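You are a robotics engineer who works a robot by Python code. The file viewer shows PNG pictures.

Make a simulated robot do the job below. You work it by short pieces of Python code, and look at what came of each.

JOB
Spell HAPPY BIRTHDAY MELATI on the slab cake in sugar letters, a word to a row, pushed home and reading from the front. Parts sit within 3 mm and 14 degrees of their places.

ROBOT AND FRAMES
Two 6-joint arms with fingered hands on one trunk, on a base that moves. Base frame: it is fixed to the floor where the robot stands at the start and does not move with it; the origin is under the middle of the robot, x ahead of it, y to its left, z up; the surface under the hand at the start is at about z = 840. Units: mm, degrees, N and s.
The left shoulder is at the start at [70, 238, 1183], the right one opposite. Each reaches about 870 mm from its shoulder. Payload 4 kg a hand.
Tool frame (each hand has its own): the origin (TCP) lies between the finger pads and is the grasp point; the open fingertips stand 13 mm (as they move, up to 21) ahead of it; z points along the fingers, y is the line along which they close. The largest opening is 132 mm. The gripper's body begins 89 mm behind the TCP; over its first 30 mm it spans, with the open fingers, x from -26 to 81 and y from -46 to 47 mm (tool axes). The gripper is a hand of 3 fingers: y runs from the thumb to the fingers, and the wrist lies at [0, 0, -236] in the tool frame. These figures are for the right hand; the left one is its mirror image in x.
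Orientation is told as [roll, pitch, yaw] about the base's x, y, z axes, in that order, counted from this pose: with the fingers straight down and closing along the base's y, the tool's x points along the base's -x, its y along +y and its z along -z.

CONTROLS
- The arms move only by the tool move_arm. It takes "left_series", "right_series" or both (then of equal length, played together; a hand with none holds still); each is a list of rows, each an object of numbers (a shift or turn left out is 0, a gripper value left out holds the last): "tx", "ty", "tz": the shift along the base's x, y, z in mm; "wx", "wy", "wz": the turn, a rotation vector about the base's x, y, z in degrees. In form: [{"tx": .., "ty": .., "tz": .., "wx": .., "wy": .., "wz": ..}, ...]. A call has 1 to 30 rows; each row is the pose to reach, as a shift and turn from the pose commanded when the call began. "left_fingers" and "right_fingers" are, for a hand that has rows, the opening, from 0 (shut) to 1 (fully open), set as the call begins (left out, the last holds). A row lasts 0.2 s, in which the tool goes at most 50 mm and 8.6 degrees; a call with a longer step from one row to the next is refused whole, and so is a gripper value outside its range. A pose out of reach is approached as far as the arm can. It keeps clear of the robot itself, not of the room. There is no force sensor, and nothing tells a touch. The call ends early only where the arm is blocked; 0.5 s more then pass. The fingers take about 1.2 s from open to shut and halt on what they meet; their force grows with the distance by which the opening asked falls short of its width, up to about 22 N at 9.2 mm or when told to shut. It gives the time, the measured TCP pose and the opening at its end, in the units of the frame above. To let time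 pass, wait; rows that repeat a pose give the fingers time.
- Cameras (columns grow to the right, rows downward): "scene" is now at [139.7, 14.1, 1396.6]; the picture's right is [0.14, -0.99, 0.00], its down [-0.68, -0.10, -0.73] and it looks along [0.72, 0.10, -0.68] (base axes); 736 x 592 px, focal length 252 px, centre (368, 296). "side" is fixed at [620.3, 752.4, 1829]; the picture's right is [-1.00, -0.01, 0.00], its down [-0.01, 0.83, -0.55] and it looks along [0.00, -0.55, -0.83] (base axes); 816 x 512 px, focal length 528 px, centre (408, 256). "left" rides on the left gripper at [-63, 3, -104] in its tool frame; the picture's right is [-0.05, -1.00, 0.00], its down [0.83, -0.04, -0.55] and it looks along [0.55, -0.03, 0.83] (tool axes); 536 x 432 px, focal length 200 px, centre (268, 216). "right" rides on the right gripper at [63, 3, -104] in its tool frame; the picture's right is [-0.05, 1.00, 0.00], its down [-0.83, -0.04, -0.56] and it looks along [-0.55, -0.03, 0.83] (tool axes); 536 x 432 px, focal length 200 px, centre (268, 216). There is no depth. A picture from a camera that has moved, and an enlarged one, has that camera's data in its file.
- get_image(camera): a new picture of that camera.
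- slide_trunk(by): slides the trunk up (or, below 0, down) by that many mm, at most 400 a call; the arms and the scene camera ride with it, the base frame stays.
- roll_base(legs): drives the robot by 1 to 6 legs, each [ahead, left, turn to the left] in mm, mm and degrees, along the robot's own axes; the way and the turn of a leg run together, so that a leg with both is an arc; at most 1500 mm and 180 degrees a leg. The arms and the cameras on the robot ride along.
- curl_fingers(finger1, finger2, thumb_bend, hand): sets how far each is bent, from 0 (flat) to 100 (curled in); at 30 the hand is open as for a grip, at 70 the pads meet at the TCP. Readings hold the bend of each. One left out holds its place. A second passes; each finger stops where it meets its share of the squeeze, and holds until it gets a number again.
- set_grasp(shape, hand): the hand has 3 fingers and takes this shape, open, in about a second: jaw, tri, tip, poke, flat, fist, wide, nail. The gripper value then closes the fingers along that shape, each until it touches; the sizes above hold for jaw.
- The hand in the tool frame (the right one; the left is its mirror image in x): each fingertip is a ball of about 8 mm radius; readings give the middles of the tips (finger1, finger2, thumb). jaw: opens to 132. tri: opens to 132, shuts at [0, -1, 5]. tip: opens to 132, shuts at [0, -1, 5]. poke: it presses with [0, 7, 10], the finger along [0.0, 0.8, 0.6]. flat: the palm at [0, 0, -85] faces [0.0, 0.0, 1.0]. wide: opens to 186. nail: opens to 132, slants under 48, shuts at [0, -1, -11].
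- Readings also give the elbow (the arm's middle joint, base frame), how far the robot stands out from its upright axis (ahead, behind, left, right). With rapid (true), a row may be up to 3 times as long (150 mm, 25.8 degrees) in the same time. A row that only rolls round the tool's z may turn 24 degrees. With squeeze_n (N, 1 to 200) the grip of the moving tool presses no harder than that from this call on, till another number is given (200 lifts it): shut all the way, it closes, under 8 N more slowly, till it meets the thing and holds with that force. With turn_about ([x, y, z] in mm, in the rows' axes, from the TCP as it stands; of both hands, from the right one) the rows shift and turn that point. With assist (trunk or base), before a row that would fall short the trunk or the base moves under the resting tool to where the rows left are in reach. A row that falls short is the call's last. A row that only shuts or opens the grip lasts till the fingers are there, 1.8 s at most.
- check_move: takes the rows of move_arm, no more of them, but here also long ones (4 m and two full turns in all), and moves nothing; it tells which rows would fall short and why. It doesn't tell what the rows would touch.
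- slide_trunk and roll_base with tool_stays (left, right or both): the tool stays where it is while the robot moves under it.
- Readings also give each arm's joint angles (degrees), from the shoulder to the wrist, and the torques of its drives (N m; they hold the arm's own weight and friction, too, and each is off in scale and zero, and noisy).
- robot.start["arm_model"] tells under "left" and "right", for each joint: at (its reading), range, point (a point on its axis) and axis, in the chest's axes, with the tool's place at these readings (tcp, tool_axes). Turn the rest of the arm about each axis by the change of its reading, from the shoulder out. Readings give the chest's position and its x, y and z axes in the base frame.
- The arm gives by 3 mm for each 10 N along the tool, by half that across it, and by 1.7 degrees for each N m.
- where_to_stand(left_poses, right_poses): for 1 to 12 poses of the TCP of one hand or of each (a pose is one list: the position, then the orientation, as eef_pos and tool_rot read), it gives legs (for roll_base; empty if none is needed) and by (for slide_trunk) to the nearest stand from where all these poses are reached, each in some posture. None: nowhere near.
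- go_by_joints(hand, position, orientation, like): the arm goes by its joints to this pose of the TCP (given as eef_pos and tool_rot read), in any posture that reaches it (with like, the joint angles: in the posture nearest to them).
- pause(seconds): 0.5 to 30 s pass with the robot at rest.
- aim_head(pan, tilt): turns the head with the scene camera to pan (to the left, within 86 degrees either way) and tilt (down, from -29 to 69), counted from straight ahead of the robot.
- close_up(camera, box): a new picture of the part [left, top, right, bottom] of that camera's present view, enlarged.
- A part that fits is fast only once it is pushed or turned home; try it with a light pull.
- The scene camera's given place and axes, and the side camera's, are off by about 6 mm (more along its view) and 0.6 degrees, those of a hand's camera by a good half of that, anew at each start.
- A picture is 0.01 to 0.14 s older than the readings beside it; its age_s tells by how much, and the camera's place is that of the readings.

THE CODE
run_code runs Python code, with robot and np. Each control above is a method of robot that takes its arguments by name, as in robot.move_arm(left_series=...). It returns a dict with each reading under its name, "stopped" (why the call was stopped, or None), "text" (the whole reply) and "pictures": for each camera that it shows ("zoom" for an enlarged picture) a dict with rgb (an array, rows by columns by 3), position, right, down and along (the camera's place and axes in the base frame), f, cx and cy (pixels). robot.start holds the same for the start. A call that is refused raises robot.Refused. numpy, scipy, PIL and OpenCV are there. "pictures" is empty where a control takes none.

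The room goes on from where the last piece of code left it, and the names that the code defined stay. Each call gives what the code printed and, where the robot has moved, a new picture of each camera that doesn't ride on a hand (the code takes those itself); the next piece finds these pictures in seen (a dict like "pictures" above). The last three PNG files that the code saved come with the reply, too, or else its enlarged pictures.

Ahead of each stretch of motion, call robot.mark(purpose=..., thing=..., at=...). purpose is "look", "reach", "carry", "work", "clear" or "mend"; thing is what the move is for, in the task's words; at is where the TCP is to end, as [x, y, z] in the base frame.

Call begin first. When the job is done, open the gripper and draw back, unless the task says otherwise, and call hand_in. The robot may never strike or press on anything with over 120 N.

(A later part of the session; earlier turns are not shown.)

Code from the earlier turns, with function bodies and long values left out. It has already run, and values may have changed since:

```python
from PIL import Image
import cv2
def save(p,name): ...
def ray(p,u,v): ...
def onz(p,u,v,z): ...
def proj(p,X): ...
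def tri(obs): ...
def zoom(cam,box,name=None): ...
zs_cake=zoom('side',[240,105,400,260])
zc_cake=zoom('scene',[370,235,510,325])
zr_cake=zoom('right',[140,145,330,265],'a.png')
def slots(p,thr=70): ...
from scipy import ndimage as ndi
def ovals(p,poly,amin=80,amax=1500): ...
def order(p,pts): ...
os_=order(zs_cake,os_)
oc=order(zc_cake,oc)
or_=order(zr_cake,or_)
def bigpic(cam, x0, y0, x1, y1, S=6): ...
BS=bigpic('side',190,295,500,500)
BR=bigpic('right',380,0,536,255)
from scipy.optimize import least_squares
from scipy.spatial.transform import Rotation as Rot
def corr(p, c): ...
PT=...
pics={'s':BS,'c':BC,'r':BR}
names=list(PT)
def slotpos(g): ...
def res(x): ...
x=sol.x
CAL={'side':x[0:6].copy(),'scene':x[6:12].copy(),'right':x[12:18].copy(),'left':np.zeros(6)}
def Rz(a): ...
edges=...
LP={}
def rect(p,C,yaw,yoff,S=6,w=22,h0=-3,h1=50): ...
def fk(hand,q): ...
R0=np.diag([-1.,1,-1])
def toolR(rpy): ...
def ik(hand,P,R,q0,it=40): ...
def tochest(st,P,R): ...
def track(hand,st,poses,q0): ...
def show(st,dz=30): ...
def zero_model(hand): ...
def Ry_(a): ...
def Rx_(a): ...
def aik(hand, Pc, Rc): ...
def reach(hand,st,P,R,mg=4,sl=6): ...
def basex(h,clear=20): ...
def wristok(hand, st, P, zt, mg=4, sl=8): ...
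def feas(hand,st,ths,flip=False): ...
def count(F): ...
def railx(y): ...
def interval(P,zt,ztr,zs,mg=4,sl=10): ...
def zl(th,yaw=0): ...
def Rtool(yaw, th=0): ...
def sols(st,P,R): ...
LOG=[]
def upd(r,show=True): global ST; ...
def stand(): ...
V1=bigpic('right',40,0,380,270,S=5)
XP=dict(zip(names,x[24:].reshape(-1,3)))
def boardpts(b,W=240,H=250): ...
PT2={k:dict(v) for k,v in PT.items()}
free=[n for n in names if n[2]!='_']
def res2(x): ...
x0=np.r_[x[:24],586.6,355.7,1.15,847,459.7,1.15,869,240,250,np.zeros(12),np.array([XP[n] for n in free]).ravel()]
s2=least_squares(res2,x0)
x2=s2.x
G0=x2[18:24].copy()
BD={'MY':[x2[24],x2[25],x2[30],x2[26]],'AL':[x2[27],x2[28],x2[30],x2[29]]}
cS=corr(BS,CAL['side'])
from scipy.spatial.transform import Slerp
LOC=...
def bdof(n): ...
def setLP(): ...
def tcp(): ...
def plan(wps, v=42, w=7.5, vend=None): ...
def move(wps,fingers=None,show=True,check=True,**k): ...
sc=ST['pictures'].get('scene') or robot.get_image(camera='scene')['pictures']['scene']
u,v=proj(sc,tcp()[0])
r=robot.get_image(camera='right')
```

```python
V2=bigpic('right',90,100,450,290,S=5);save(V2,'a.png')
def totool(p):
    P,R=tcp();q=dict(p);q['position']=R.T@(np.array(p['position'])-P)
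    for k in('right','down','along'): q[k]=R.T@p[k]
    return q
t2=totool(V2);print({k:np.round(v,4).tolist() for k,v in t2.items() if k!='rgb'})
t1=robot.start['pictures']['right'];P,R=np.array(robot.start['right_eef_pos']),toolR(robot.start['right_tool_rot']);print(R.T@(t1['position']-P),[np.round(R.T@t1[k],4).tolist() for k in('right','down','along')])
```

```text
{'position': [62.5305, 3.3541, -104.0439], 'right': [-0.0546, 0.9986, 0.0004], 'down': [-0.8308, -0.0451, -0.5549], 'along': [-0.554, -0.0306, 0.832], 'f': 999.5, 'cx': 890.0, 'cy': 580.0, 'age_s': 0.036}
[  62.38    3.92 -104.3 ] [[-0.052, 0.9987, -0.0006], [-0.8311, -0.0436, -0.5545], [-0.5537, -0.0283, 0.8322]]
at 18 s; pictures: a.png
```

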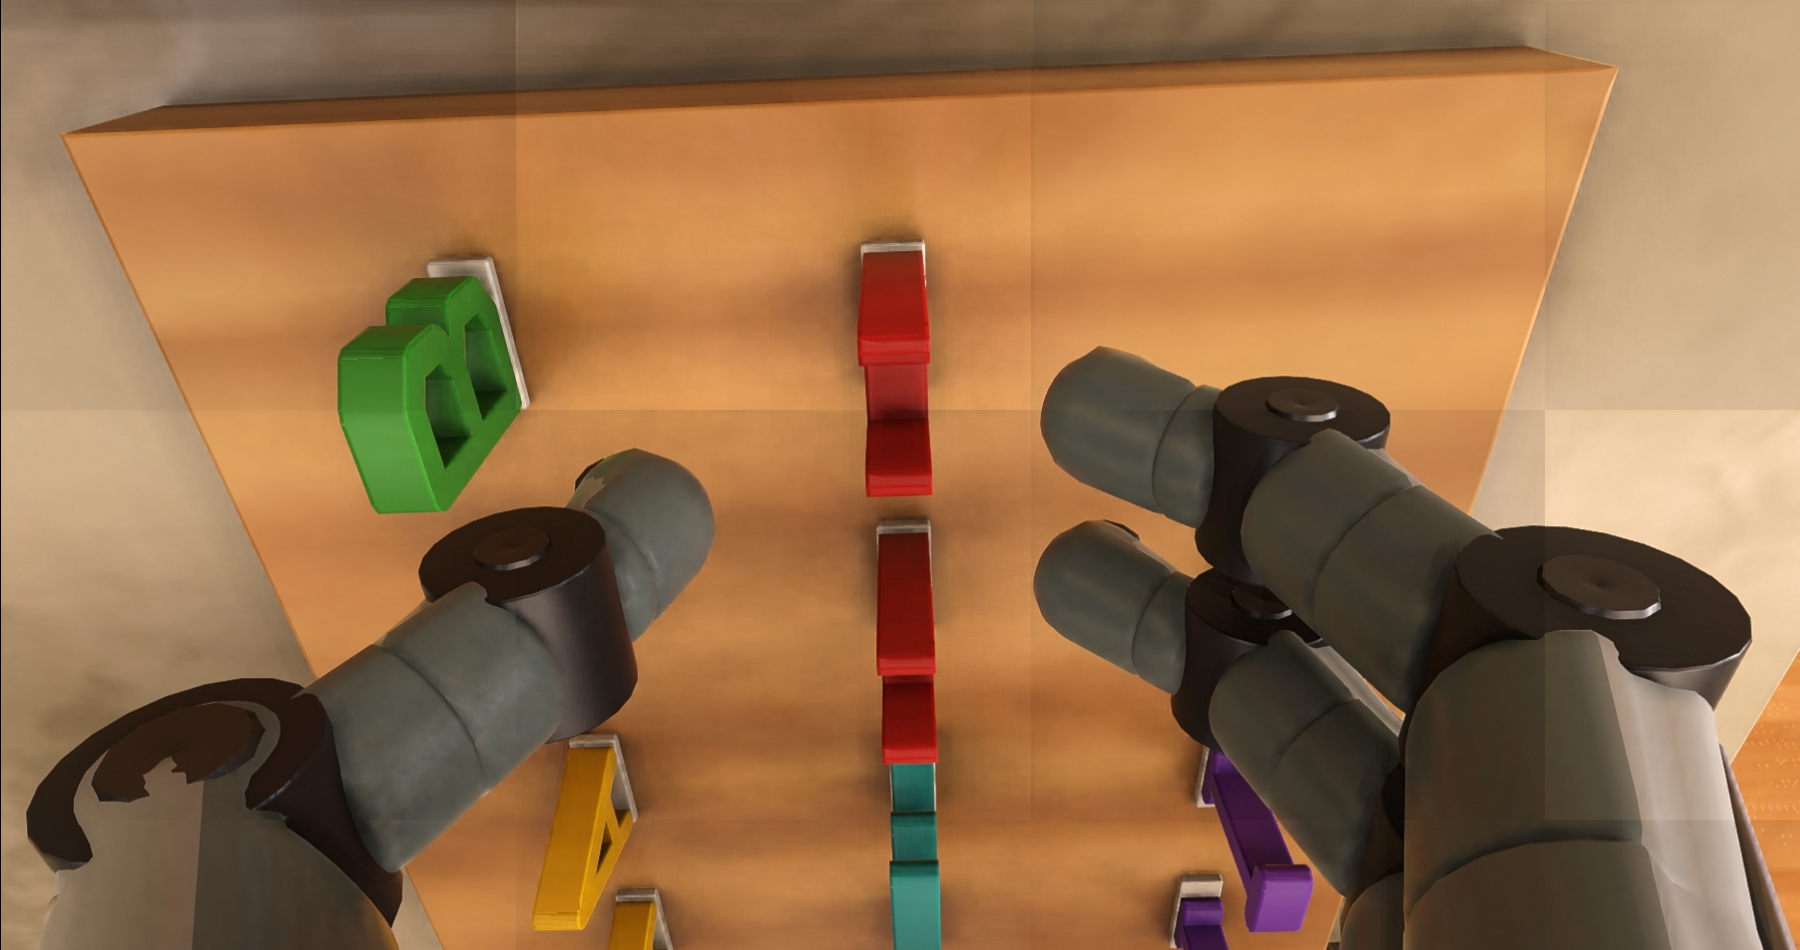

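```python
def onx(p,u,v,x,ax=0):
    o,d=ray(p,u,v); return o+d*(x-o[ax])/d[ax]
tc=corr(t2,CAL['right'])
for nm,uv,xx in [('f1 DIP',(1302,405),22),('f1 PIP',(1600,583),23.5),('th DIP',(511,547),11),('th PIP',(178,752),12),('f1 tip',(1105,418),12),('f2 tip',(1090,578),-12),('th tip',(648,520),0)]: print(nm,onx(tc,*uv,xx))
for nm,uv,xx in [('f1 DIP rim',(1390,418),21),('f1 PIP rim',(1750,635),22.5),('th DIP rim',(420,573),10),('th PIP rim',(28,820),11)]: print(nm,onx(tc,*uv,xx))
FONT={'H':[[(0,0),(0,6)],[(4,0),(4,6)],[(0,3),(4,3)]],
'A':[[(0,0),(2,6),(4,0)],[(.6,1.7),(3.4,1.7)]],
'B':[[(0,0),(0,6),(2.7,6),(3.7,5.1),(3.7,3.9),(2.7,3),(0,3)],[(2.7,3),(4,2.1),(4,.9),(2.9,0),(0,0)]],
'D':[[(0,0),(0,6),(2.4,6),(4,4.5),(4,1.5),(2.4,0),(0,0)]],
'E':[[(4,0),(0,0),(0,6),(4,6)],[(0,3),(3,3)]],
'I':[[(2,0),(2,6)],[(.9,0),(3.1,0)],[(.9,6),(3.1,6)]],
'L':[[(0,6),(0,0),(4,0)]],
'M':[[(0,0),(0,6),(2,2.2),(4,6),(4,0)]],
'N':[[(0,0),(0,6),(4,0),(4,6)]],
'P':[[(0,0),(0,6),(2.9,6),(4,5.1),(4,3.6),(2.9,2.7),(0,2.7)]],
'R':[[(0,0),(0,6),(2.9,6),(4,5.1),(4,3.8),(2.9,2.9),(0,2.9)],[(2,2.9),(4,0)]],
'T':[[(2,0),(2,6)],[(0,6),(4,6)]],
'U':[[(0,6),(0,1.1),(1.1,0),(2.9,0),(4,1.1),(4,6)]],
'V':[[(0,6),(2,0),(4,6)]],
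'Y':[[(0,6),(2,3),(4,6)],[(2,3),(2,0)]]}
SH=dict(ux=5.25,uz=6.0,z0=6.0,sw=2.75,th=5.0,ext=2.5,bev=1.0,pl=13.75,pw=5.5,ph=3.0)
def parts(ch,sh=None):
    # letter frame: x to the reader's right, y away from the reader, z up, origin under the plate
    s=sh or SH;out=[]
    for ln in FONT[ch]:
        for a,b in zip(ln,ln[1:]):
            A=np.array([(a[0]-2)*s['ux'],0,s['z0']+a[1]*s['uz']]);B=np.array([(b[0]-2)*s['ux'],0,s['z0']+b[1]*s['uz']])
            e=(B-A)/np.linalg.norm(B-A);n=np.array([e[2],0,-e[0]]);y=np.array([0,1.,0]);hl=np.linalg.norm(B-A)/2+s['ext'];C=(A+B)/2;bv=s['bev']
            out.append(np.array([C+i*e*(hl-bv*k[0])+j*n*(s['sw']-bv*k[1])+l*y*(s['th']-bv*k[2]) for i in(-1,1) for j in(-1,1) for l in(-1,1) for k in((0,1,1),(1,0,1),(1,1,0),(.42,.42,.42),(.3,.3,1),(.3,1,.3),(1,.3,.3))]))
    return out
def plate(sh=None):
    s=sh or SH;return np.array([[i*s['pl'],j*s['pw'],k*s['ph']] for i in(-1,1) for j in(-1,1) for k in(0,1)])
def rackpose(n): return LP[n],Rz(bdof(n)[3]+(180 if n[0]<='L' else 0))
def overlay(p,items,col=(0,255,255)):
    im=p['rgb'].copy()
    for ch,P,R in items:
        for grp,c in ((parts(ch),col),([plate()],(255,0,255))):
            m=np.zeros(im.shape[:2],np.uint8)
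            for pt in grp:
                h=cv2.convexHull((proj(p,P+pt@R.T)-0.5).astype(np.float32));cv2.fillConvexPoly(m,np.round(h*16).astype(np.int32),1,shift=4)
            e=(m>0)&~ndi.binary_erosion(m);im[e]=c
    return im
c2=corr(V2,CAL['right'])
print(proj(c2,boardpts(BD['AL'])['mm']),proj(c2,boardpts(BD['AL'])['mp']))
Image.fromarray(overlay(c2,[(n[0],*rackpose(n)) for n in ['B','H2','H1','A3','I2']])[200:950,300:1400]).save('a.png')
Image.fromarray(overlay(corr(BR,CAL['right']+x2[33:39]),[(n[0],*rackpose(n)) for n in ['B','H2','H1','A3','I2','L','P1','U','T1','T2','Y1','Y2','V','R']])).save('b.png')
```

```text
f1 DIP [ 22.    36.88 -19.95]
f1 PIP [ 23.5   44.45 -51.14]
th DIP [ 11.   -37.13 -20.75]
th PIP [ 12.   -52.11 -49.49]
f1 tip [12.   23.7   0.53]
f2 tip [-12.    24.12   4.16]
th tip [  0.   -30.62   2.71]
f1 DIP rim [ 21.    44.31 -21.28]
f1 PIP rim [ 22.5   50.88 -55.58]
th DIP rim [ 10.   -45.38 -23.24]
th PIP rim [ 11.   -59.93 -54.8 ]
[ 66.51 133.41] [1620.78   60.59]
at 18 s; pictures: a.png, b.png
```

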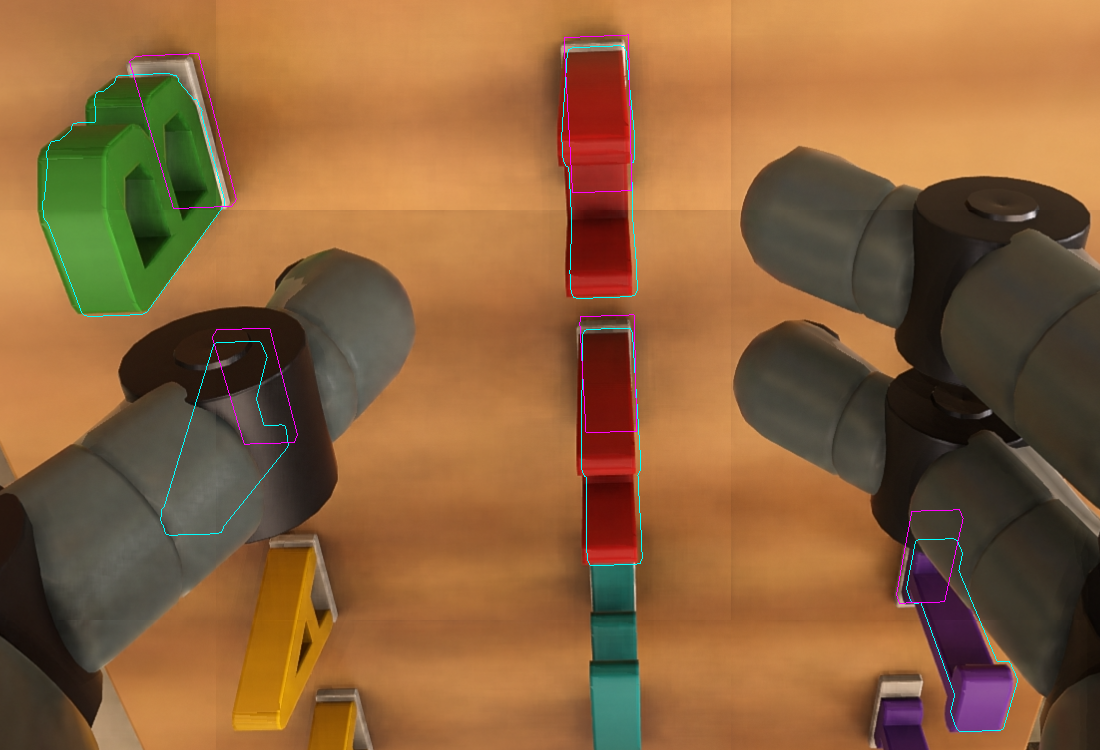

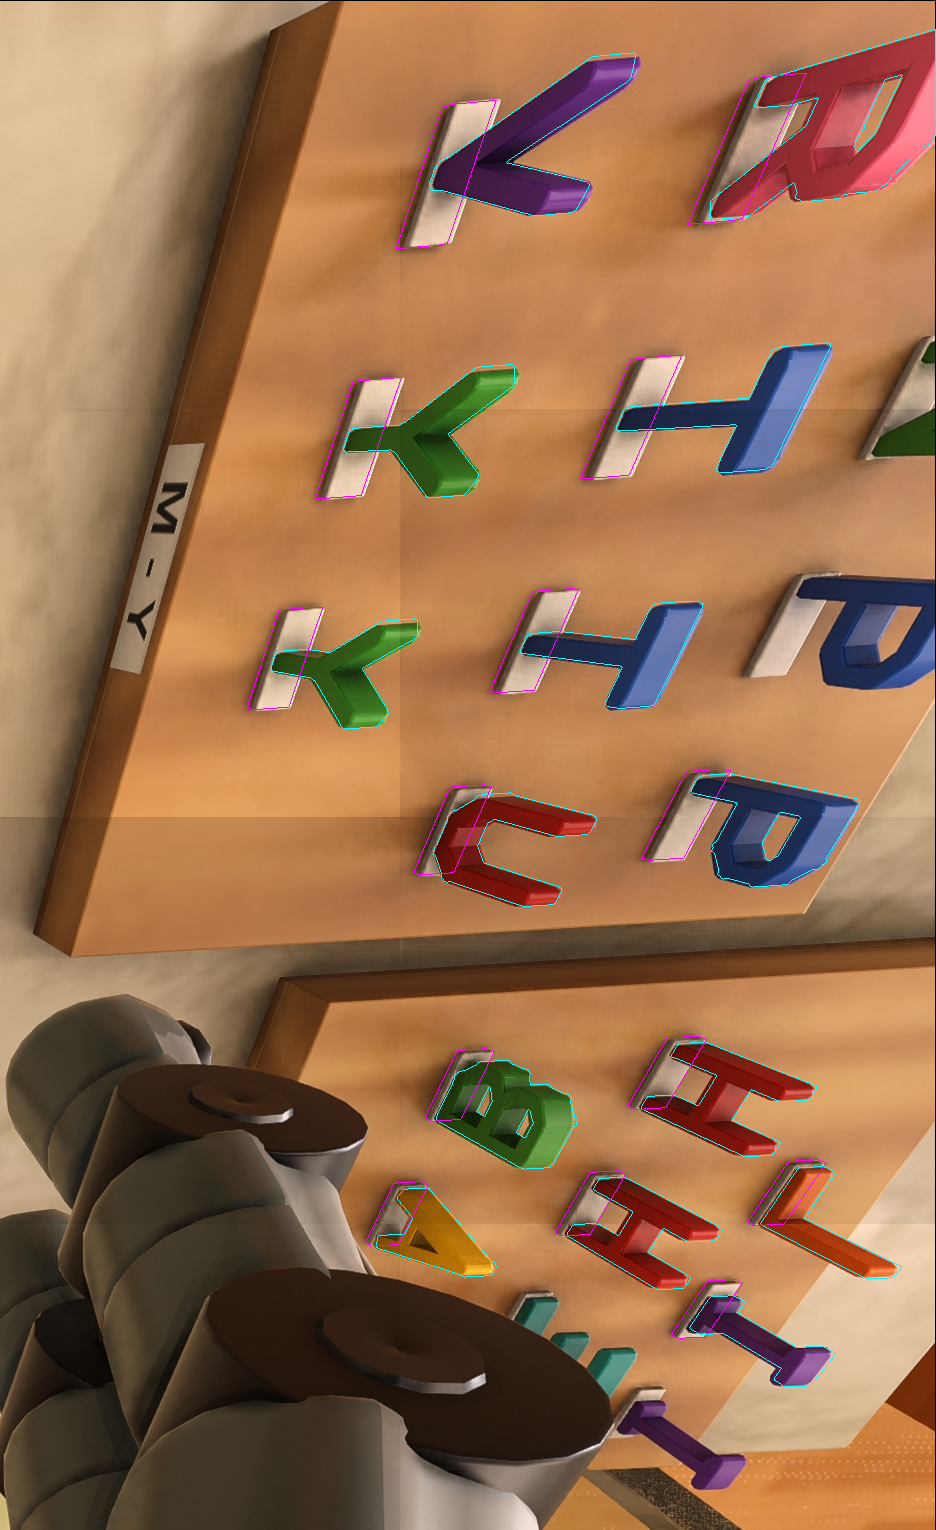

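```python
def sil(p,pts3,step=4):
    # outline samples of a union of convex parts: 3D point (same frame as pts3[i][0]), 2D normal
    H=[]
    for loc,W in pts3:
        uv=proj(p,W);idx=cv2.convexHull(uv.astype(np.float32),returnPoints=False).ravel();q=uv[idx]
        e=np.roll(q,-1,0)-q;L=np.linalg.norm(e,axis=1);n=np.stack([e[:,1],-e[:,0]],1)/np.maximum(L,1e-9)[:,None]
        if ((q-q.mean(0))*n).sum()<0: n=-n
        H.append((q,n,L,loc[idx],(W[idx]-p['position'])@p['along']))
    X=[];N=[]
    for i,(q,n,L,l3,dep) in enumerate(H):
        for k in np.where(L>7)[0]:
            k2=(k+1)%len(q);m=max(1,int((L[k]-4)/step));t=(2+(np.arange(m)+.5)/m*(L[k]-4))/L[k]
            uv=q[k]+t[:,None]*(q[k2]-q[k]);t3=t/dep[k2]/((1-t)/dep[k]+t/dep[k2]);x3=l3[k]+t3[:,None]*(l3[k2]-l3[k]);keep=np.ones(m,bool)
            for j,(q2,n2,L2_,_,_) in enumerate(H):
                if j==i: continue
                g=L2_>1e-6
                for off in ((0.3 if j>i else -0.3),4):
                    keep&=~((((uv+off*n[k])[:,None,:]-q2[g])*n2[g]).sum(-1).max(1)<0)
            X.append(x3[keep]);N.append(np.tile(n[k],(keep.sum(),1)))
    return np.vstack(X),np.vstack(N)
def chroma(rgb): s=rgb.sum(-1,keepdims=True)+20; return rgb/s
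REF={'H':(160,25,25),'A':(215,150,15),'B':(65,130,35),'D':(215,85,20),'L':(225,95,25),'E':(40,125,115),'I':(90,35,130),'M':(215,85,115),'R':(215,85,115),'P':(45,75,150),'T':(45,75,150),'Y':(55,120,30),'N':(55,120,30),'U':(160,25,25),'V':(90,35,130)}
def findedges(p,uv,N,ch,w):
    ts=np.arange(-w-5,w+5.01,.5);S=uv[:,None,:]+ts[None,:,None]*N[:,None,:]-0.5
    pr=cv2.remap(p['rgb'],S[...,0].astype(np.float32),S[...,1].astype(np.float32),cv2.INTER_LINEAR).astype(float)
    d=np.linalg.norm(chroma(pr)-chroma(np.array(REF[ch],float)),axis=-1)
    ds=ndi.gaussian_filter1d(d,1.5,axis=1);g=np.zeros_like(d);g[:,4:-4]=ds[:,8:]-ds[:,:-8]
    inner=np.roll(ds,7,1);sc=g*np.exp(-.5*(ts/(w*.9))**2)*(inner<0.17);sc[:,:10]=0;sc[:,-10:]=0
    k=sc.argmax(1);off=np.zeros(len(uv));ok=sc.max(1)>0.035
    for i in np.where(ok)[0]:
        a=pr[i,k[i]-7:k[i]-4].mean(0);b=pr[i,k[i]+5:k[i]+8].mean(0);seg=pr[i,k[i]-6:k[i]+7]
        # fingers (dark grey) in front of the outline do not count
        cb=b/b.sum()
        if b.mean()<125 and (cb.max()-cb.min())<0.13: ok[i]=False;continue
        al=np.clip((seg-a)@(b-a)/((b-a)@(b-a)+1e-6),0,1);off[i]=ts[k[i]+6]+.25-al.sum()*.5
    inb=(uv[:,0]>w+6)&(uv[:,1]>w+6)&(uv[:,0]<p['rgb'].shape[1]-w-6)&(uv[:,1]<p['rgb'].shape[0]-w-6)
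    return off,ok&inb
def dpose(P,R,d,piv=np.zeros(3)):
    D=Rot.from_rotvec(np.radians(d[3:6])).as_matrix();return P+R@(piv+d[:3]-D@piv),R@D
def fitletter(ps,ch,P,R,sig=(1.5,1.5,1.5,2,2,2),ws=(14,8,4,3),piv=np.array([0,0,24.]),verbose=False):
    if isinstance(ps,dict): ps=[ps]
    d=np.zeros(6);pt=parts(ch)
    for w in ws:
        Pc,Rc=dpose(P,R,d,piv);obs=[]
        for p in ps:
            X,N=sil(p,[(a,Pc+a@Rc.T) for a in pt]);uv=proj(p,Pc+X@Rc.T);off,ok=findedges(p,uv,N,ch,w)
            obs.append((p,X[ok],N[ok],(uv+off[:,None]*N)[ok],len(X)))
        def f(d):
            Pc,Rc=dpose(P,R,d,piv);r=np.concatenate([((proj(p,Pc+X@Rc.T)-T)*N).sum(1) for p,X,N,T,_ in obs]);s=max(1,w/4)
            return np.r_[np.sign(r)*s*np.sqrt(np.log1p((r/s)**2))/1.5,d/np.array(sig)]
        so=least_squares(f,d,diff_step=None,x_scale=1.0);d=so.x
    cov=np.linalg.inv(so.jac.T@so.jac)
    if verbose: print('  fit',ch,d,'sd',np.sqrt(np.diag(cov)),'n',[(len(o[1]),o[4]) for o in obs],'rms %.2f'%(1.5*np.sqrt(np.mean(so.fun[:-6]**2))))
    return (*dpose(P,R,d,piv),d)
# tune the shape on the pictures taken so far
views=[(corr(BR,CAL['right']+x2[33:39]),['B','H2','H1','L','P1','U','T1','T2','Y1','Y2','V','A3','I2']),(corr(V1,CAL['right']+x2[39:45]),['U','P1','B','H2','H1','A3','A2','L','I2','I1']),(c2,['B','H2','H1','A2']),(corr(BS,CAL['side']),list(LOC))]
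keys=['ux','uz','z0','sw','th','ext','bev']
vc=np.zeros((4,6))
def silidx(p,ch,P,R,sh):
    return sil(p,[(a,P+a@R.T) for a in parts(ch,sh)])
for w in (8,4,3):
    obs=[]
    for vi,(p,ns) in enumerate(views):
        pc=corr(p,vc[vi])
        for n in ns:
            P,R=rackpose(n);pt=parts(n[0])
            # carry the derivative of each vertex by each shape number along with it
            dv=[parts(n[0],{**SH,k:SH[k]+1}) for k in keys]
            ext=[np.hstack([a]+[dd[i]-a for dd in dv]) for i,a in enumerate(pt)]
            X,N=sil(pc,[(e,P+a@R.T) for e,a in zip(ext,pt)]);uv=proj(pc,P+X[:,:3]@R.T);off,ok=findedges(pc,uv,N,n[0],w)
            obs.append((vi,P,R,X[ok],N[ok],(uv+off[:,None]*N)[ok]))
    def f(z):
        cp=[corr(views[i][0],z[7+6*i:13+6*i]) for i in range(4)]
        r=np.concatenate([((proj(cp[vi],P+(X[:,:3]+np.einsum('nkc,k->nc',X[:,3:].reshape(-1,7,3),z[:7]))@R.T)-T)*N).sum(1) for vi,P,R,X,N,T in obs])
        return np.r_[np.sign(r)*np.sqrt(np.log1p(r**2))/1.5,z[:7]/.3,z[7:]/np.tile([.3,.3,.3,.1,.1,.1],4)]
    so=least_squares(f,np.r_[np.zeros(7),vc.ravel()]);vc=so.x[7:].reshape(4,6)
    for k,dz in zip(keys,so.x[:7]): SH[k]+=dz
    print({k:round(v,2) for k,v in SH.items()},1.5*np.sqrt(np.mean(so.fun**2)),len(so.fun))
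print(vc)
P,R,d=fitletter(c2,'H',*rackpose('H2'),sig=(1.5,1.5,.5,.3,.3,.3),verbose=True)
Pt,Rt=tcp();print('H in tool',Rt.T@(P-Pt))
Image.fromarray(overlay(corr(c2,vc[2]),[(n[0],*rackpose(n)) for n in ['B','H2','H1','A2']])[200:950,300:1400]).save('a.png')
```

```text
{'ux': np.float64(5.23), 'uz': np.float64(5.98), 'z0': np.float64(5.78), 'sw': np.float64(2.65), 'th': np.float64(4.99), 'ext': np.float64(1.45), 'bev': np.float64(-0.05), 'pl': 13.75, 'pw': 5.5, 'ph': 3.0} 0.7125329020993889 3770
{'ux': np.float64(5.23), 'uz': np.float64(5.96), 'z0': np.float64(5.77), 'sw': np.float64(2.59), 'th': np.float64(4.97), 'ext': np.float64(1.54), 'bev': np.float64(-0.05), 'pl': 13.75, 'pw': 5.5, 'ph': 3.0} 0.7047823411931335 4256
{'ux': np.float64(5.23), 'uz': np.float64(5.96), 'z0': np.float64(5.76), 'sw': np.float64(2.59), 'th': np.float64(4.97), 'ext': np.float64(1.54), 'bev': np.float64(-0.06), 'pl': 13.75, 'pw': 5.5, 'ph': 3.0} 0.6985594399708547 4241
[[-0.22 -1.37 -0.2  -0.2   0.04 -0.07]
 [ 0.21  0.43 -0.28  0.05  0.01  0.03]
 [ 0.28 -0.28  0.01  0.06  0.17 -0.03]
 [-0.02 -0.19 -0.24  0.01  0.   -0.01]]
  fit H [-0.78  0.72 -0.76  0.01  0.41 -0.15] sd [0.15 0.03 0.33 0.13 0.21 0.13] n [(135, 138)] rms 0.31
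H in tool [-0.96 -0.31 74.65]
at 18 s; pictures: a.png
```

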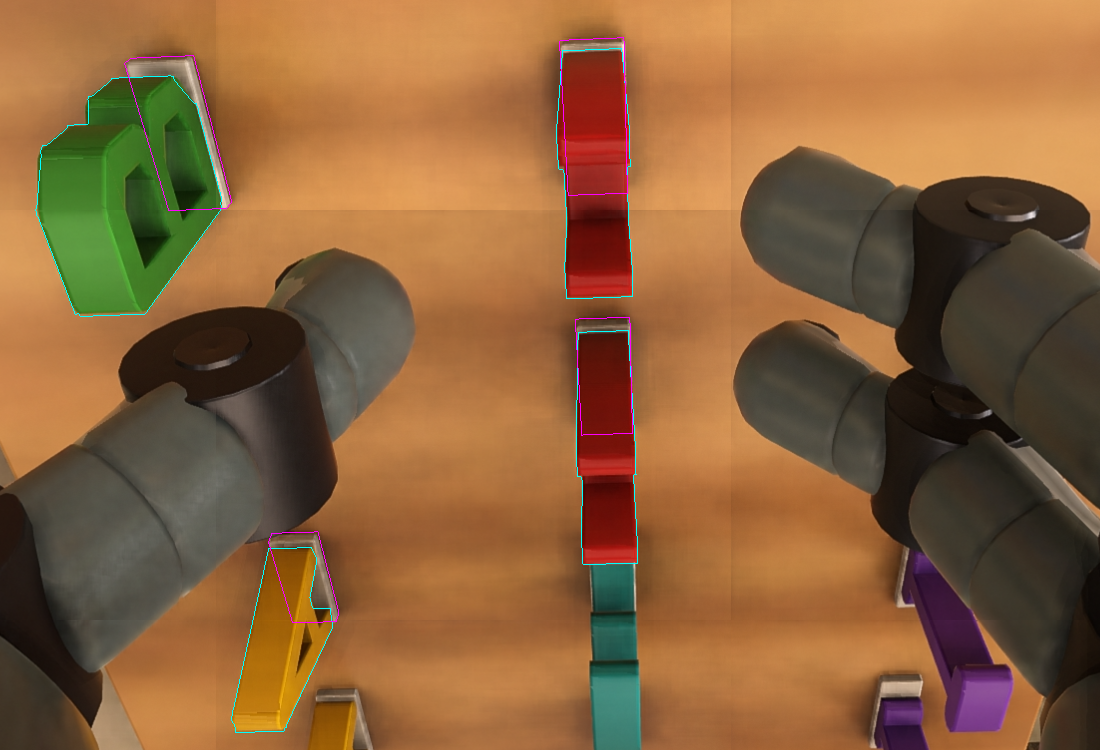

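```python
SH['bev']=0.0
_parts=parts
def parts(ch,sh=None): return [a[::7] for a in _parts(ch,sh)]
def handpic(box=(223,120,313,252)):
    return corr(bigpic('right',*box,S=6),CAL['right'])
Rt=Rtool(1.29);Pt=P-Rt@[0,-0.7,28.6]
move([(Pt,Rt)],v=22)
print(ST['right_fingertips'])
HP0=handpic();Pl,Rl,d=fitletter(HP0,'H',P,rackpose('H2')[1],sig=(1.5,1.5,.7,.3,.3,.3),verbose=True)
Pt,Rt=tcp();print('H in tool',Rt.T@(Pl-Pt))
def grip(val,**k): return upd(robot.move_arm(right_series=[{}],right_fingers=val,**k))
grip(0)
print(ST['right_fingertips'],ST['right_bend'])
HP1=handpic();Pl1,Rl1,d=fitletter(HP1,'H',Pl,Rl,verbose=True)
Pt,Rt=tcp();print('H in tool',Rt.T@(Pl1-Pt))
Image.fromarray(np.hstack([overlay(HP0,[('H',Pl,Rl)]),overlay(HP1,[('H',Pl1,Rl1)])])).save('a.png')
def scenezoom(P,name,dv=0):
    sc=robot.get_image(camera='scene')['pictures']['scene'];u,v=proj(corr(sc,CAL['scene']),P);u=int(np.clip(u-61,0,736-122));v=int(np.clip(v-49+dv,0,592-98))
    return corr(zoom('scene',[u,v,u+122,v+98],name),CAL['scene'])
def sidezoom(P,name):
    u,v=proj(corr(robot.start['pictures']['side'],CAL['side']),P);u=int(np.clip(u-68,0,816-136));v=int(np.clip(v-42,0,512-85))
    return corr(zoom('side',[u,v,u+136,v+85],name),CAL['side'])
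scenezoom(tcp()[0],'b.png');sidezoom(tcp()[0],'c.png');
```

```text
t 19.4 stop None P [762.3, 469.8, 895.9] [-0.2, 0.2, 1.2] w 31.1 base [189.8, 38.7, 90.1] chest [190.3, 42.8, 1449.1] q [11.4, 41.8, 0.0, 58.8, 42.0, -78.1, -21.4]
[[12.1, 24.0, 4.5], [-12.0, 23.8, 4.5], [0.7, -24.9, 3.8]]
  fit H [-0.17  0.21  0.84 -0.02  0.77 -0.09] sd [0.08 0.02 0.13 0.07 0.13 0.06] n [(237, 246)] rms 0.42
H in tool [-2.16 -1.87 26.59]
t 21.0 stop None P [762.4, 469.9, 895.8] [-0.1, 0.1, 1.2] w 5.0 base [189.8, 38.7, 90.1] chest [190.5, 42.9, 1449.1] q [11.4, 41.8, 0.0, 58.9, 42.0, -78.0, -21.3]
[[12.7, 10.0, 5.3], [-11.5, 10.4, 4.6], [-0.4, -11.1, 4.4]] [69.0, 69.0, 68.0]
  fit H [ 0.16 -0.01  1.09  1.13  0.32 -0.02] sd [0.12 0.02 0.19 0.08 0.23 0.08] n [(182, 247)] rms 0.41
H in tool [-1.97 -2.48 25.4 ]
at 21 s; pictures: scene, side, a.png, b.png, c.png
```

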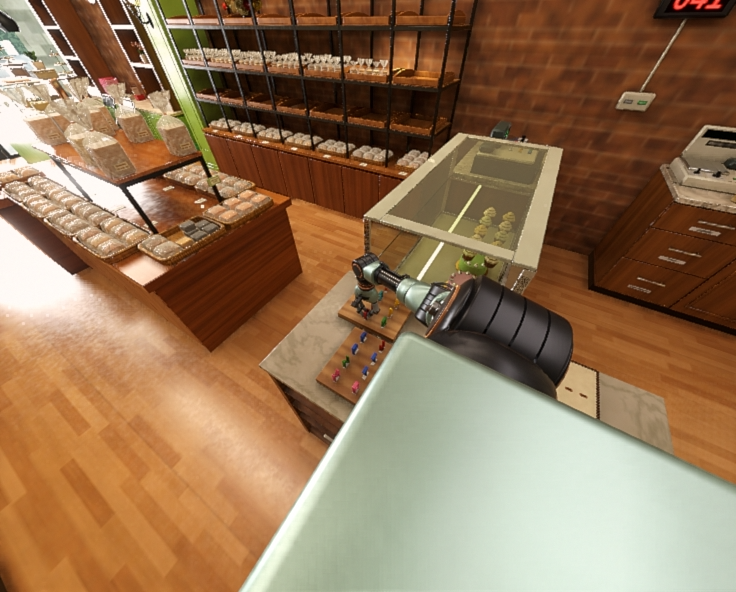

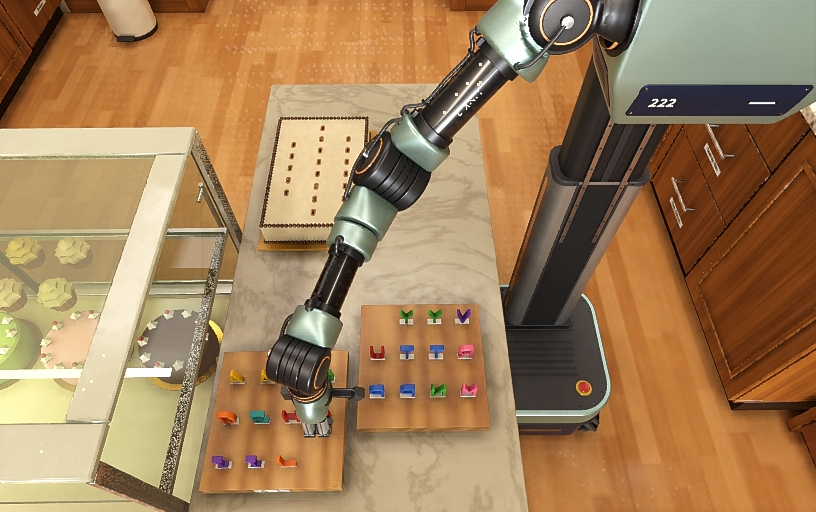

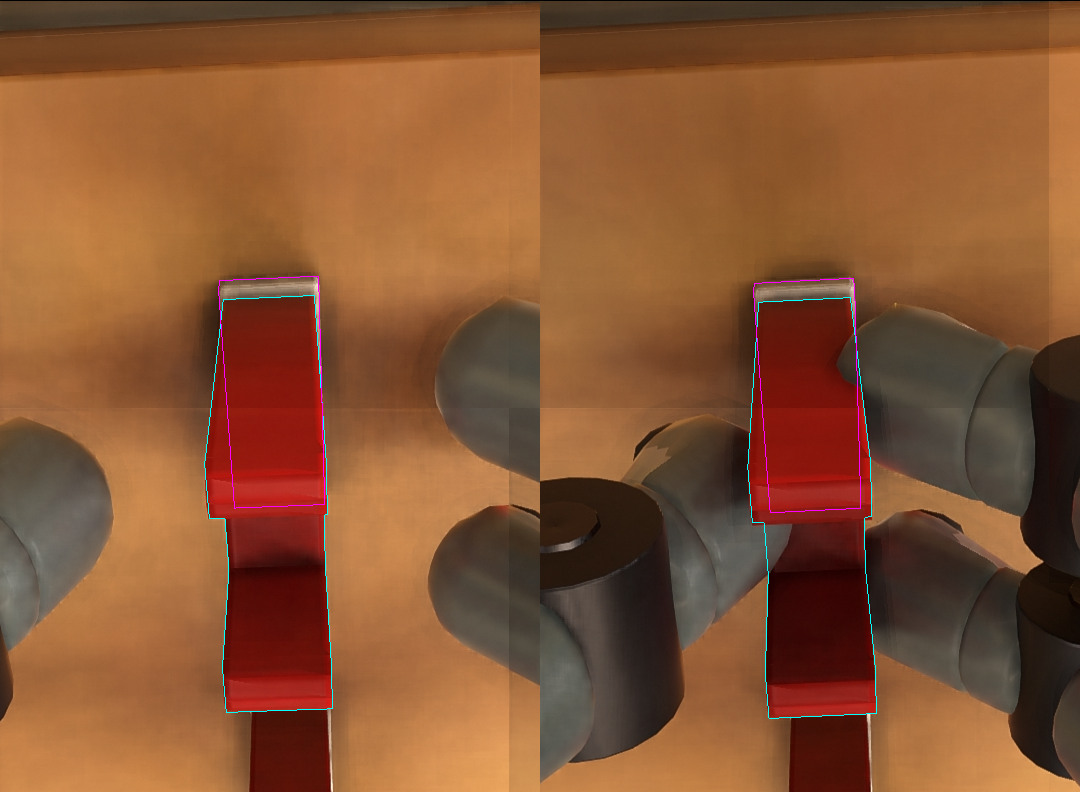

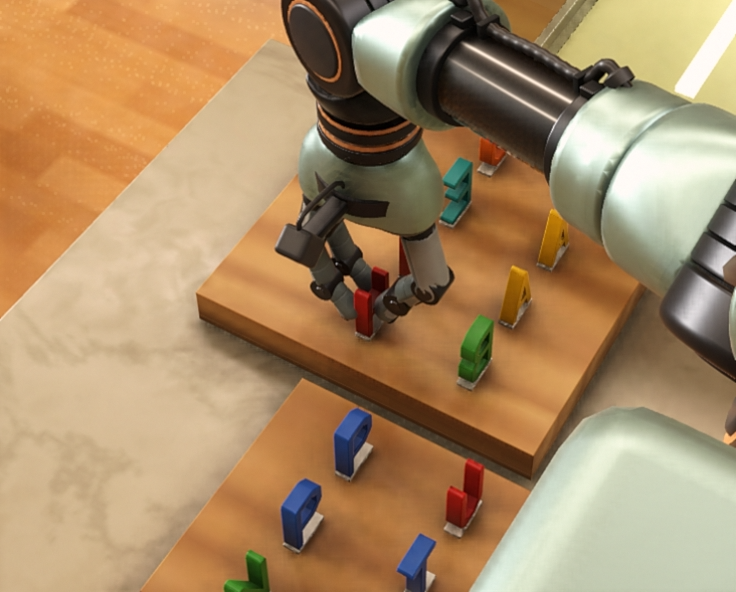

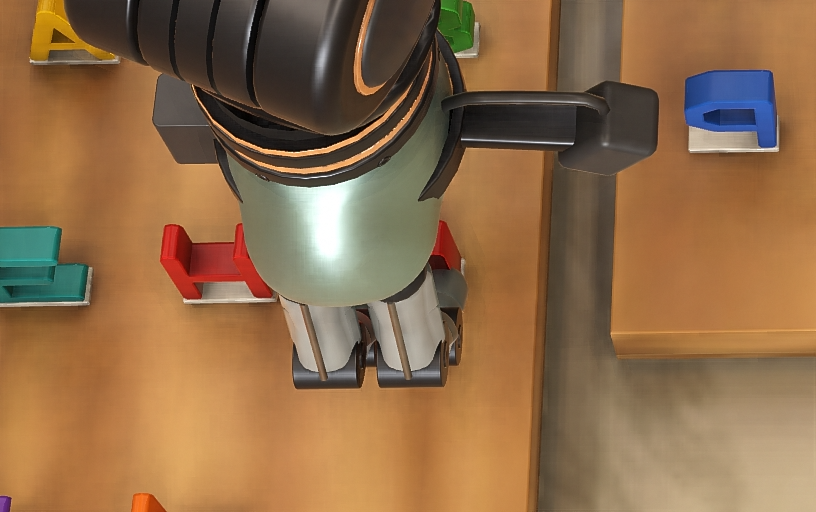

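```python
def tipsover(p,tips,im=None,r=8):
    im=p['rgb'].copy() if im is None else im;P,R=tcp()
    rng=np.random.default_rng(0);S=rng.normal(size=(3000,3));S/=np.linalg.norm(S,axis=1)[:,None]
    for t in tips:
        h=cv2.convexHull(proj(p,P+(np.array(t)+r*S)@R.T).astype(np.float32));cv2.polylines(im,[np.round(h).astype(np.int32)],True,(255,255,0),1)
    return im
HPw=handpic((190,150,345,240))
Image.fromarray(cv2.resize(tipsover(HPw,ST['right_fingertips']),None,fx=1.5,fy=1.5)).save('a.png')
Image.fromarray(tipsover(HP0,[[12.1, 24.0, 4.5], [-12.0, 23.8, 4.5], [0.7, -24.9, 3.8]])).save('b.png')
print({k:np.round(v,4).tolist() for k,v in totool(HP0).items() if k!='rgb'});print({k:np.round(v,4).tolist() for k,v in totool(HP1).items() if k!='rgb'})
print(LOG[-2]['right_joint torques'],LOG[-1]['right_joint torques'])
```

```text
{'position': [58.1356, 0.8422, -103.1755], 'right': [-0.0484, 0.9988, 0.0036], 'down': [-0.8318, -0.0382, -0.5538], 'along': [-0.553, -0.0298, 0.8326], 'f': 1199.4, 'cx': 270.0, 'cy': 576.0, 'age_s': 0.041}
{'position': [58.1344, 0.8433, -103.0766], 'right': [-0.0483, 0.9988, 0.003], 'down': [-0.8314, -0.0385, -0.5544], 'along': [-0.5536, -0.0293, 0.8322], 'f': 1199.4, 'cx': 270.0, 'cy': 576.0, 'age_s': 0.032}
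[6.84, 12.65, 2.3, 2.64, 0.19, 0.26, 0.28] [6.11, 12.2, 1.82, 2.59, 0.29, 0.13, 0.26]
at 21 s; pictures: a.png, b.png
```

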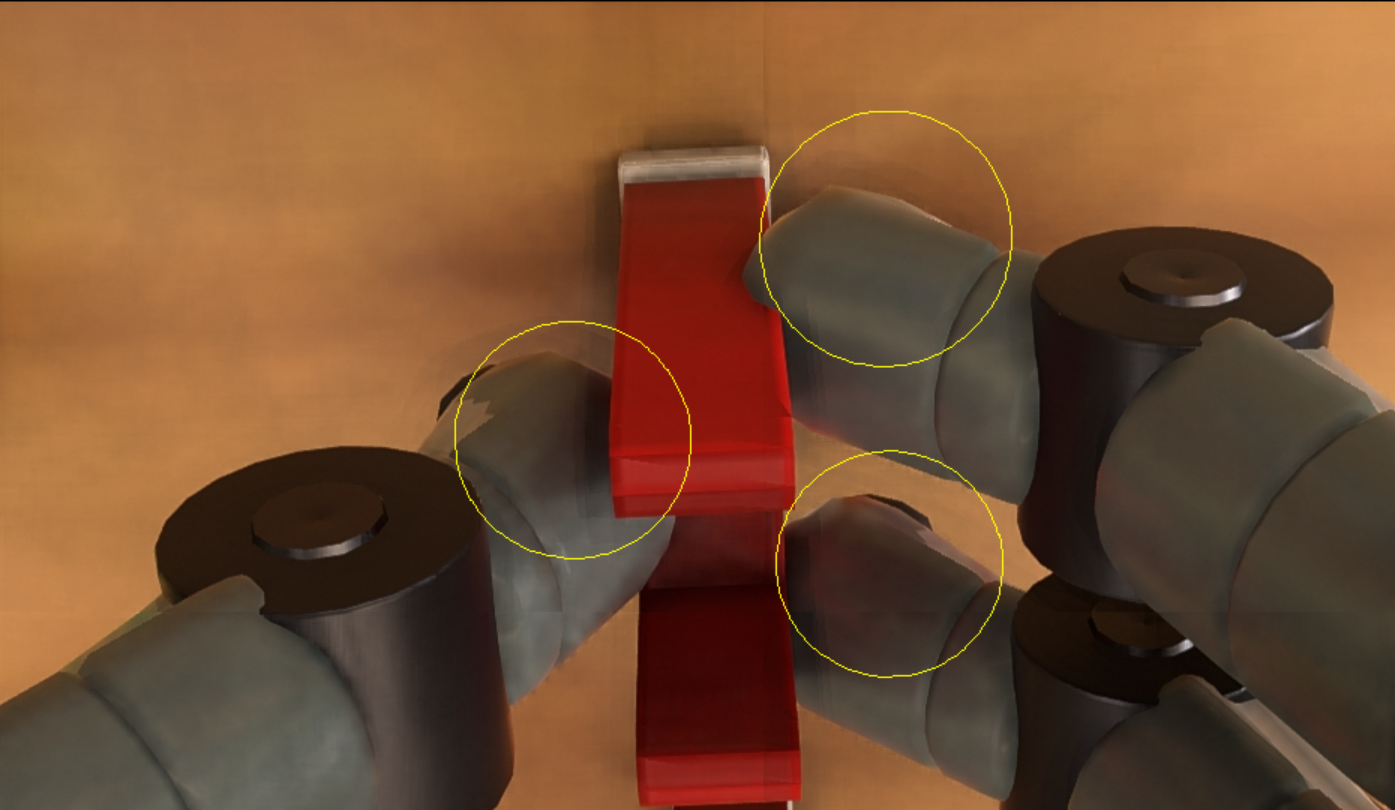

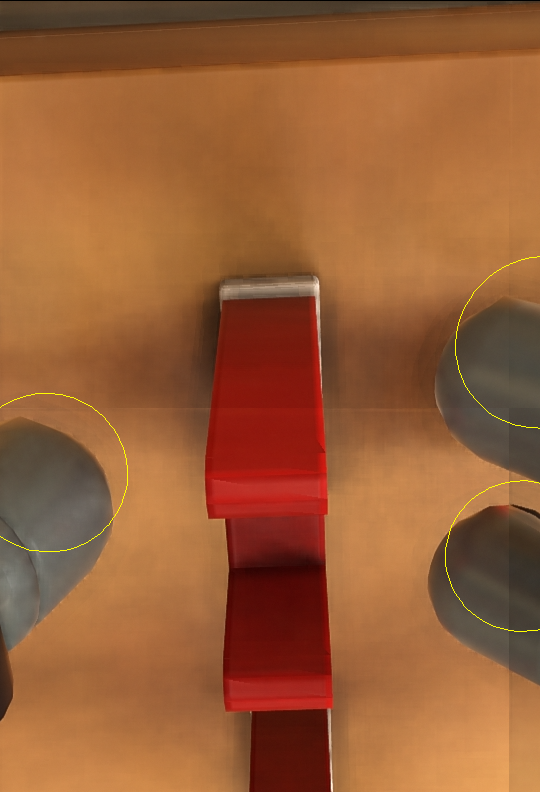

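```python
r=robot.get_image(camera='right');p=r['pictures']['right']
print({k:np.round(v,4).tolist() for k,v in totool(p).items() if k!='rgb'})
print({k:np.round(v,4).tolist() for k,v in p.items() if k!='rgb'})
p=zoom('right',[223,150,312,222]);print({k:np.round(v,4).tolist() for k,v in p.items() if k!='rgb'})
print({k:np.round(v,4).tolist() for k,v in HP1.items() if k!='rgb'})
print(CAL,tcp())
```

```text
{'position': [60.45, 1.9806, -104.2983], 'right': [-0.0548, 0.9985, 0.0002], 'down': [-0.8314, -0.0455, -0.5539], 'along': [-0.553, -0.0306, 0.8326], 'f': 199.9, 'cx': 268.0, 'cy': 216.0, 'age_s': 0.032}
{'position': [702.1, 470.8, 1000.2], 'right': [0.0339, 0.9994, -0.002], 'down': [0.8331, -0.0271, 0.5525], 'along': [0.5521, -0.0205, -0.8335], 'f': 199.9, 'cx': 268.0, 'cy': 216.0, 'age_s': 0.032}
{'position': [702.1, 470.8, 1000.2], 'right': [0.0339, 0.9994, -0.002], 'down': [0.8331, -0.0271, 0.5525], 'along': [0.5521, -0.0205, -0.8335], 'f': 1199.5, 'cx': 271.0, 'cy': 396.0, 'age_s': 0.032}
{'position': [704.4368, 469.7093, 998.9762], 'right': [0.0274, 0.9996, -0.0048], 'down': [0.8329, -0.0201, 0.553], 'along': [0.5527, -0.0192, -0.8332], 'f': 1199.4, 'cx': 270.0, 'cy': 576.0, 'age_s': 0.032}
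{'side': array([ 4.24, -1.4 ,  0.67,  0.06,  0.37,  0.02]), 'scene': array([-5.93,  0.89, -2.35,  0.58, -0.01,  0.48]), 'right': array([-1.01,  1.3 ,  2.33, -0.04,  0.08, -0.4 ]), 'left': array([0., 0., 0., 0., 0., 0.])} (array([762.4, 469.9, 895.8]), array([[-1.  , -0.02, -0.  ],
       [-0.02,  1.  , -0.  ],
       [ 0.  , -0.  , -1.  ]]))
at 21 s; pictures: 119_zoom.png
```

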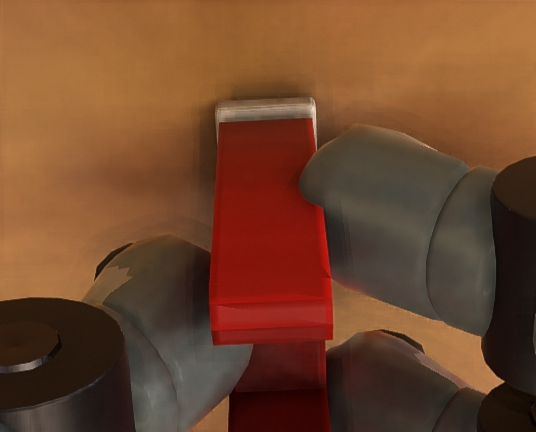

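```python
CT=np.array([62.6,3.1,-104.1]);CR=np.array([[-0.0535,0.9986,0],[-0.8311,-0.0445,-0.5544],[-0.5536,-0.0297,0.8322]]).T
U_,_,V_=np.linalg.svd(CR);CR=U_@V_
def tool_of(p):
    A=np.array([p['right'],p['down'],p['along']],float).T;U_,_,V_=np.linalg.svd(A);R=U_@V_@CR.T
    return np.array(p['position'])-R@CT,R
CUR=None
def refresh():
    global CUR
    p=robot.get_image(camera='right')['pictures']['right'];CUR=tool_of(p);return p
def tcp(): return CUR[0].copy(),CUR[1].copy()
def rpy(R): return Rot.from_matrix(R@R0.T).as_euler('xyz',degrees=True)
def upd(r,show=True):
    global ST
    ST=r;refresh();LOG.append({**{k:v for k,v in r.items() if k!='pictures'},'cur':CUR})
    if show: print('t',r['time'],r['stopped'],'P',CUR[0],rpy(CUR[1]),'read-',np.array(r['right_eef_pos'])-CUR[0],'w',r['right_gripper_width'],'base',r['robot x, y, heading'],'q',np.round(r['right_joint angles']))
    return r
def intool(P,R):
    Pt,Rt=tcp();return Rt.T@(P-Pt),Rt.T@R
def inworld(p,r):
    Pt,Rt=tcp();return Pt+Rt@p,Rt@r
refresh();print(tcp()[0],rpy(tcp()[1]))
G=intool(Pl1,Rl1);print(G[0])
robot.mark(purpose='carry',thing='letter H',at=[892,-33,936])
Pt,Rt=tcp();move([(Pt+[0,0,22],Rt),(Pt+[0,0,85],Rt)],v=20)
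print(ST['right_fingertips'])
HP2=handpic();Pl2,Rl2,d=fitletter(HP2,'H',*inworld(*G),verbose=True);G2=intool(Pl2,Rl2);print(G2[0])
Image.fromarray(np.hstack([overlay(HP1,[('H',Pl1,Rl1)]),overlay(HP2,[('H',Pl2,Rl2)])])).save('a.png')
SZ=scenezoom(tcp()[0],'b.png',10);DZ=sidezoom(tcp()[0]-[0,0,30],'c.png');
```

```text
[764.5  468.72 895.96] [-0.11  0.14  1.12]
[ 0.09 -1.25 25.55]
t 22.7 None P [763.36 469.7  981.13] [-0.14  0.16  1.16] read- [ 0.24 -1.1   0.77] w 5.1 base [189.8, 38.7, 90.1] q [  6.  52.   0.  75.  51. -87. -13.]
[[12.7, 10.0, 5.3], [-11.5, 10.4, 4.6], [-0.4, -11.1, 4.4]]
  fit H [-0.01  0.1   0.16  0.72  0.03 -0.05] sd [0.13 0.02 0.21 0.08 0.28 0.08] n [(160, 248)] rms 0.43
[ 0.06 -1.65 25.39]
at 23 s; pictures: scene, side, a.png, b.png, c.png
```

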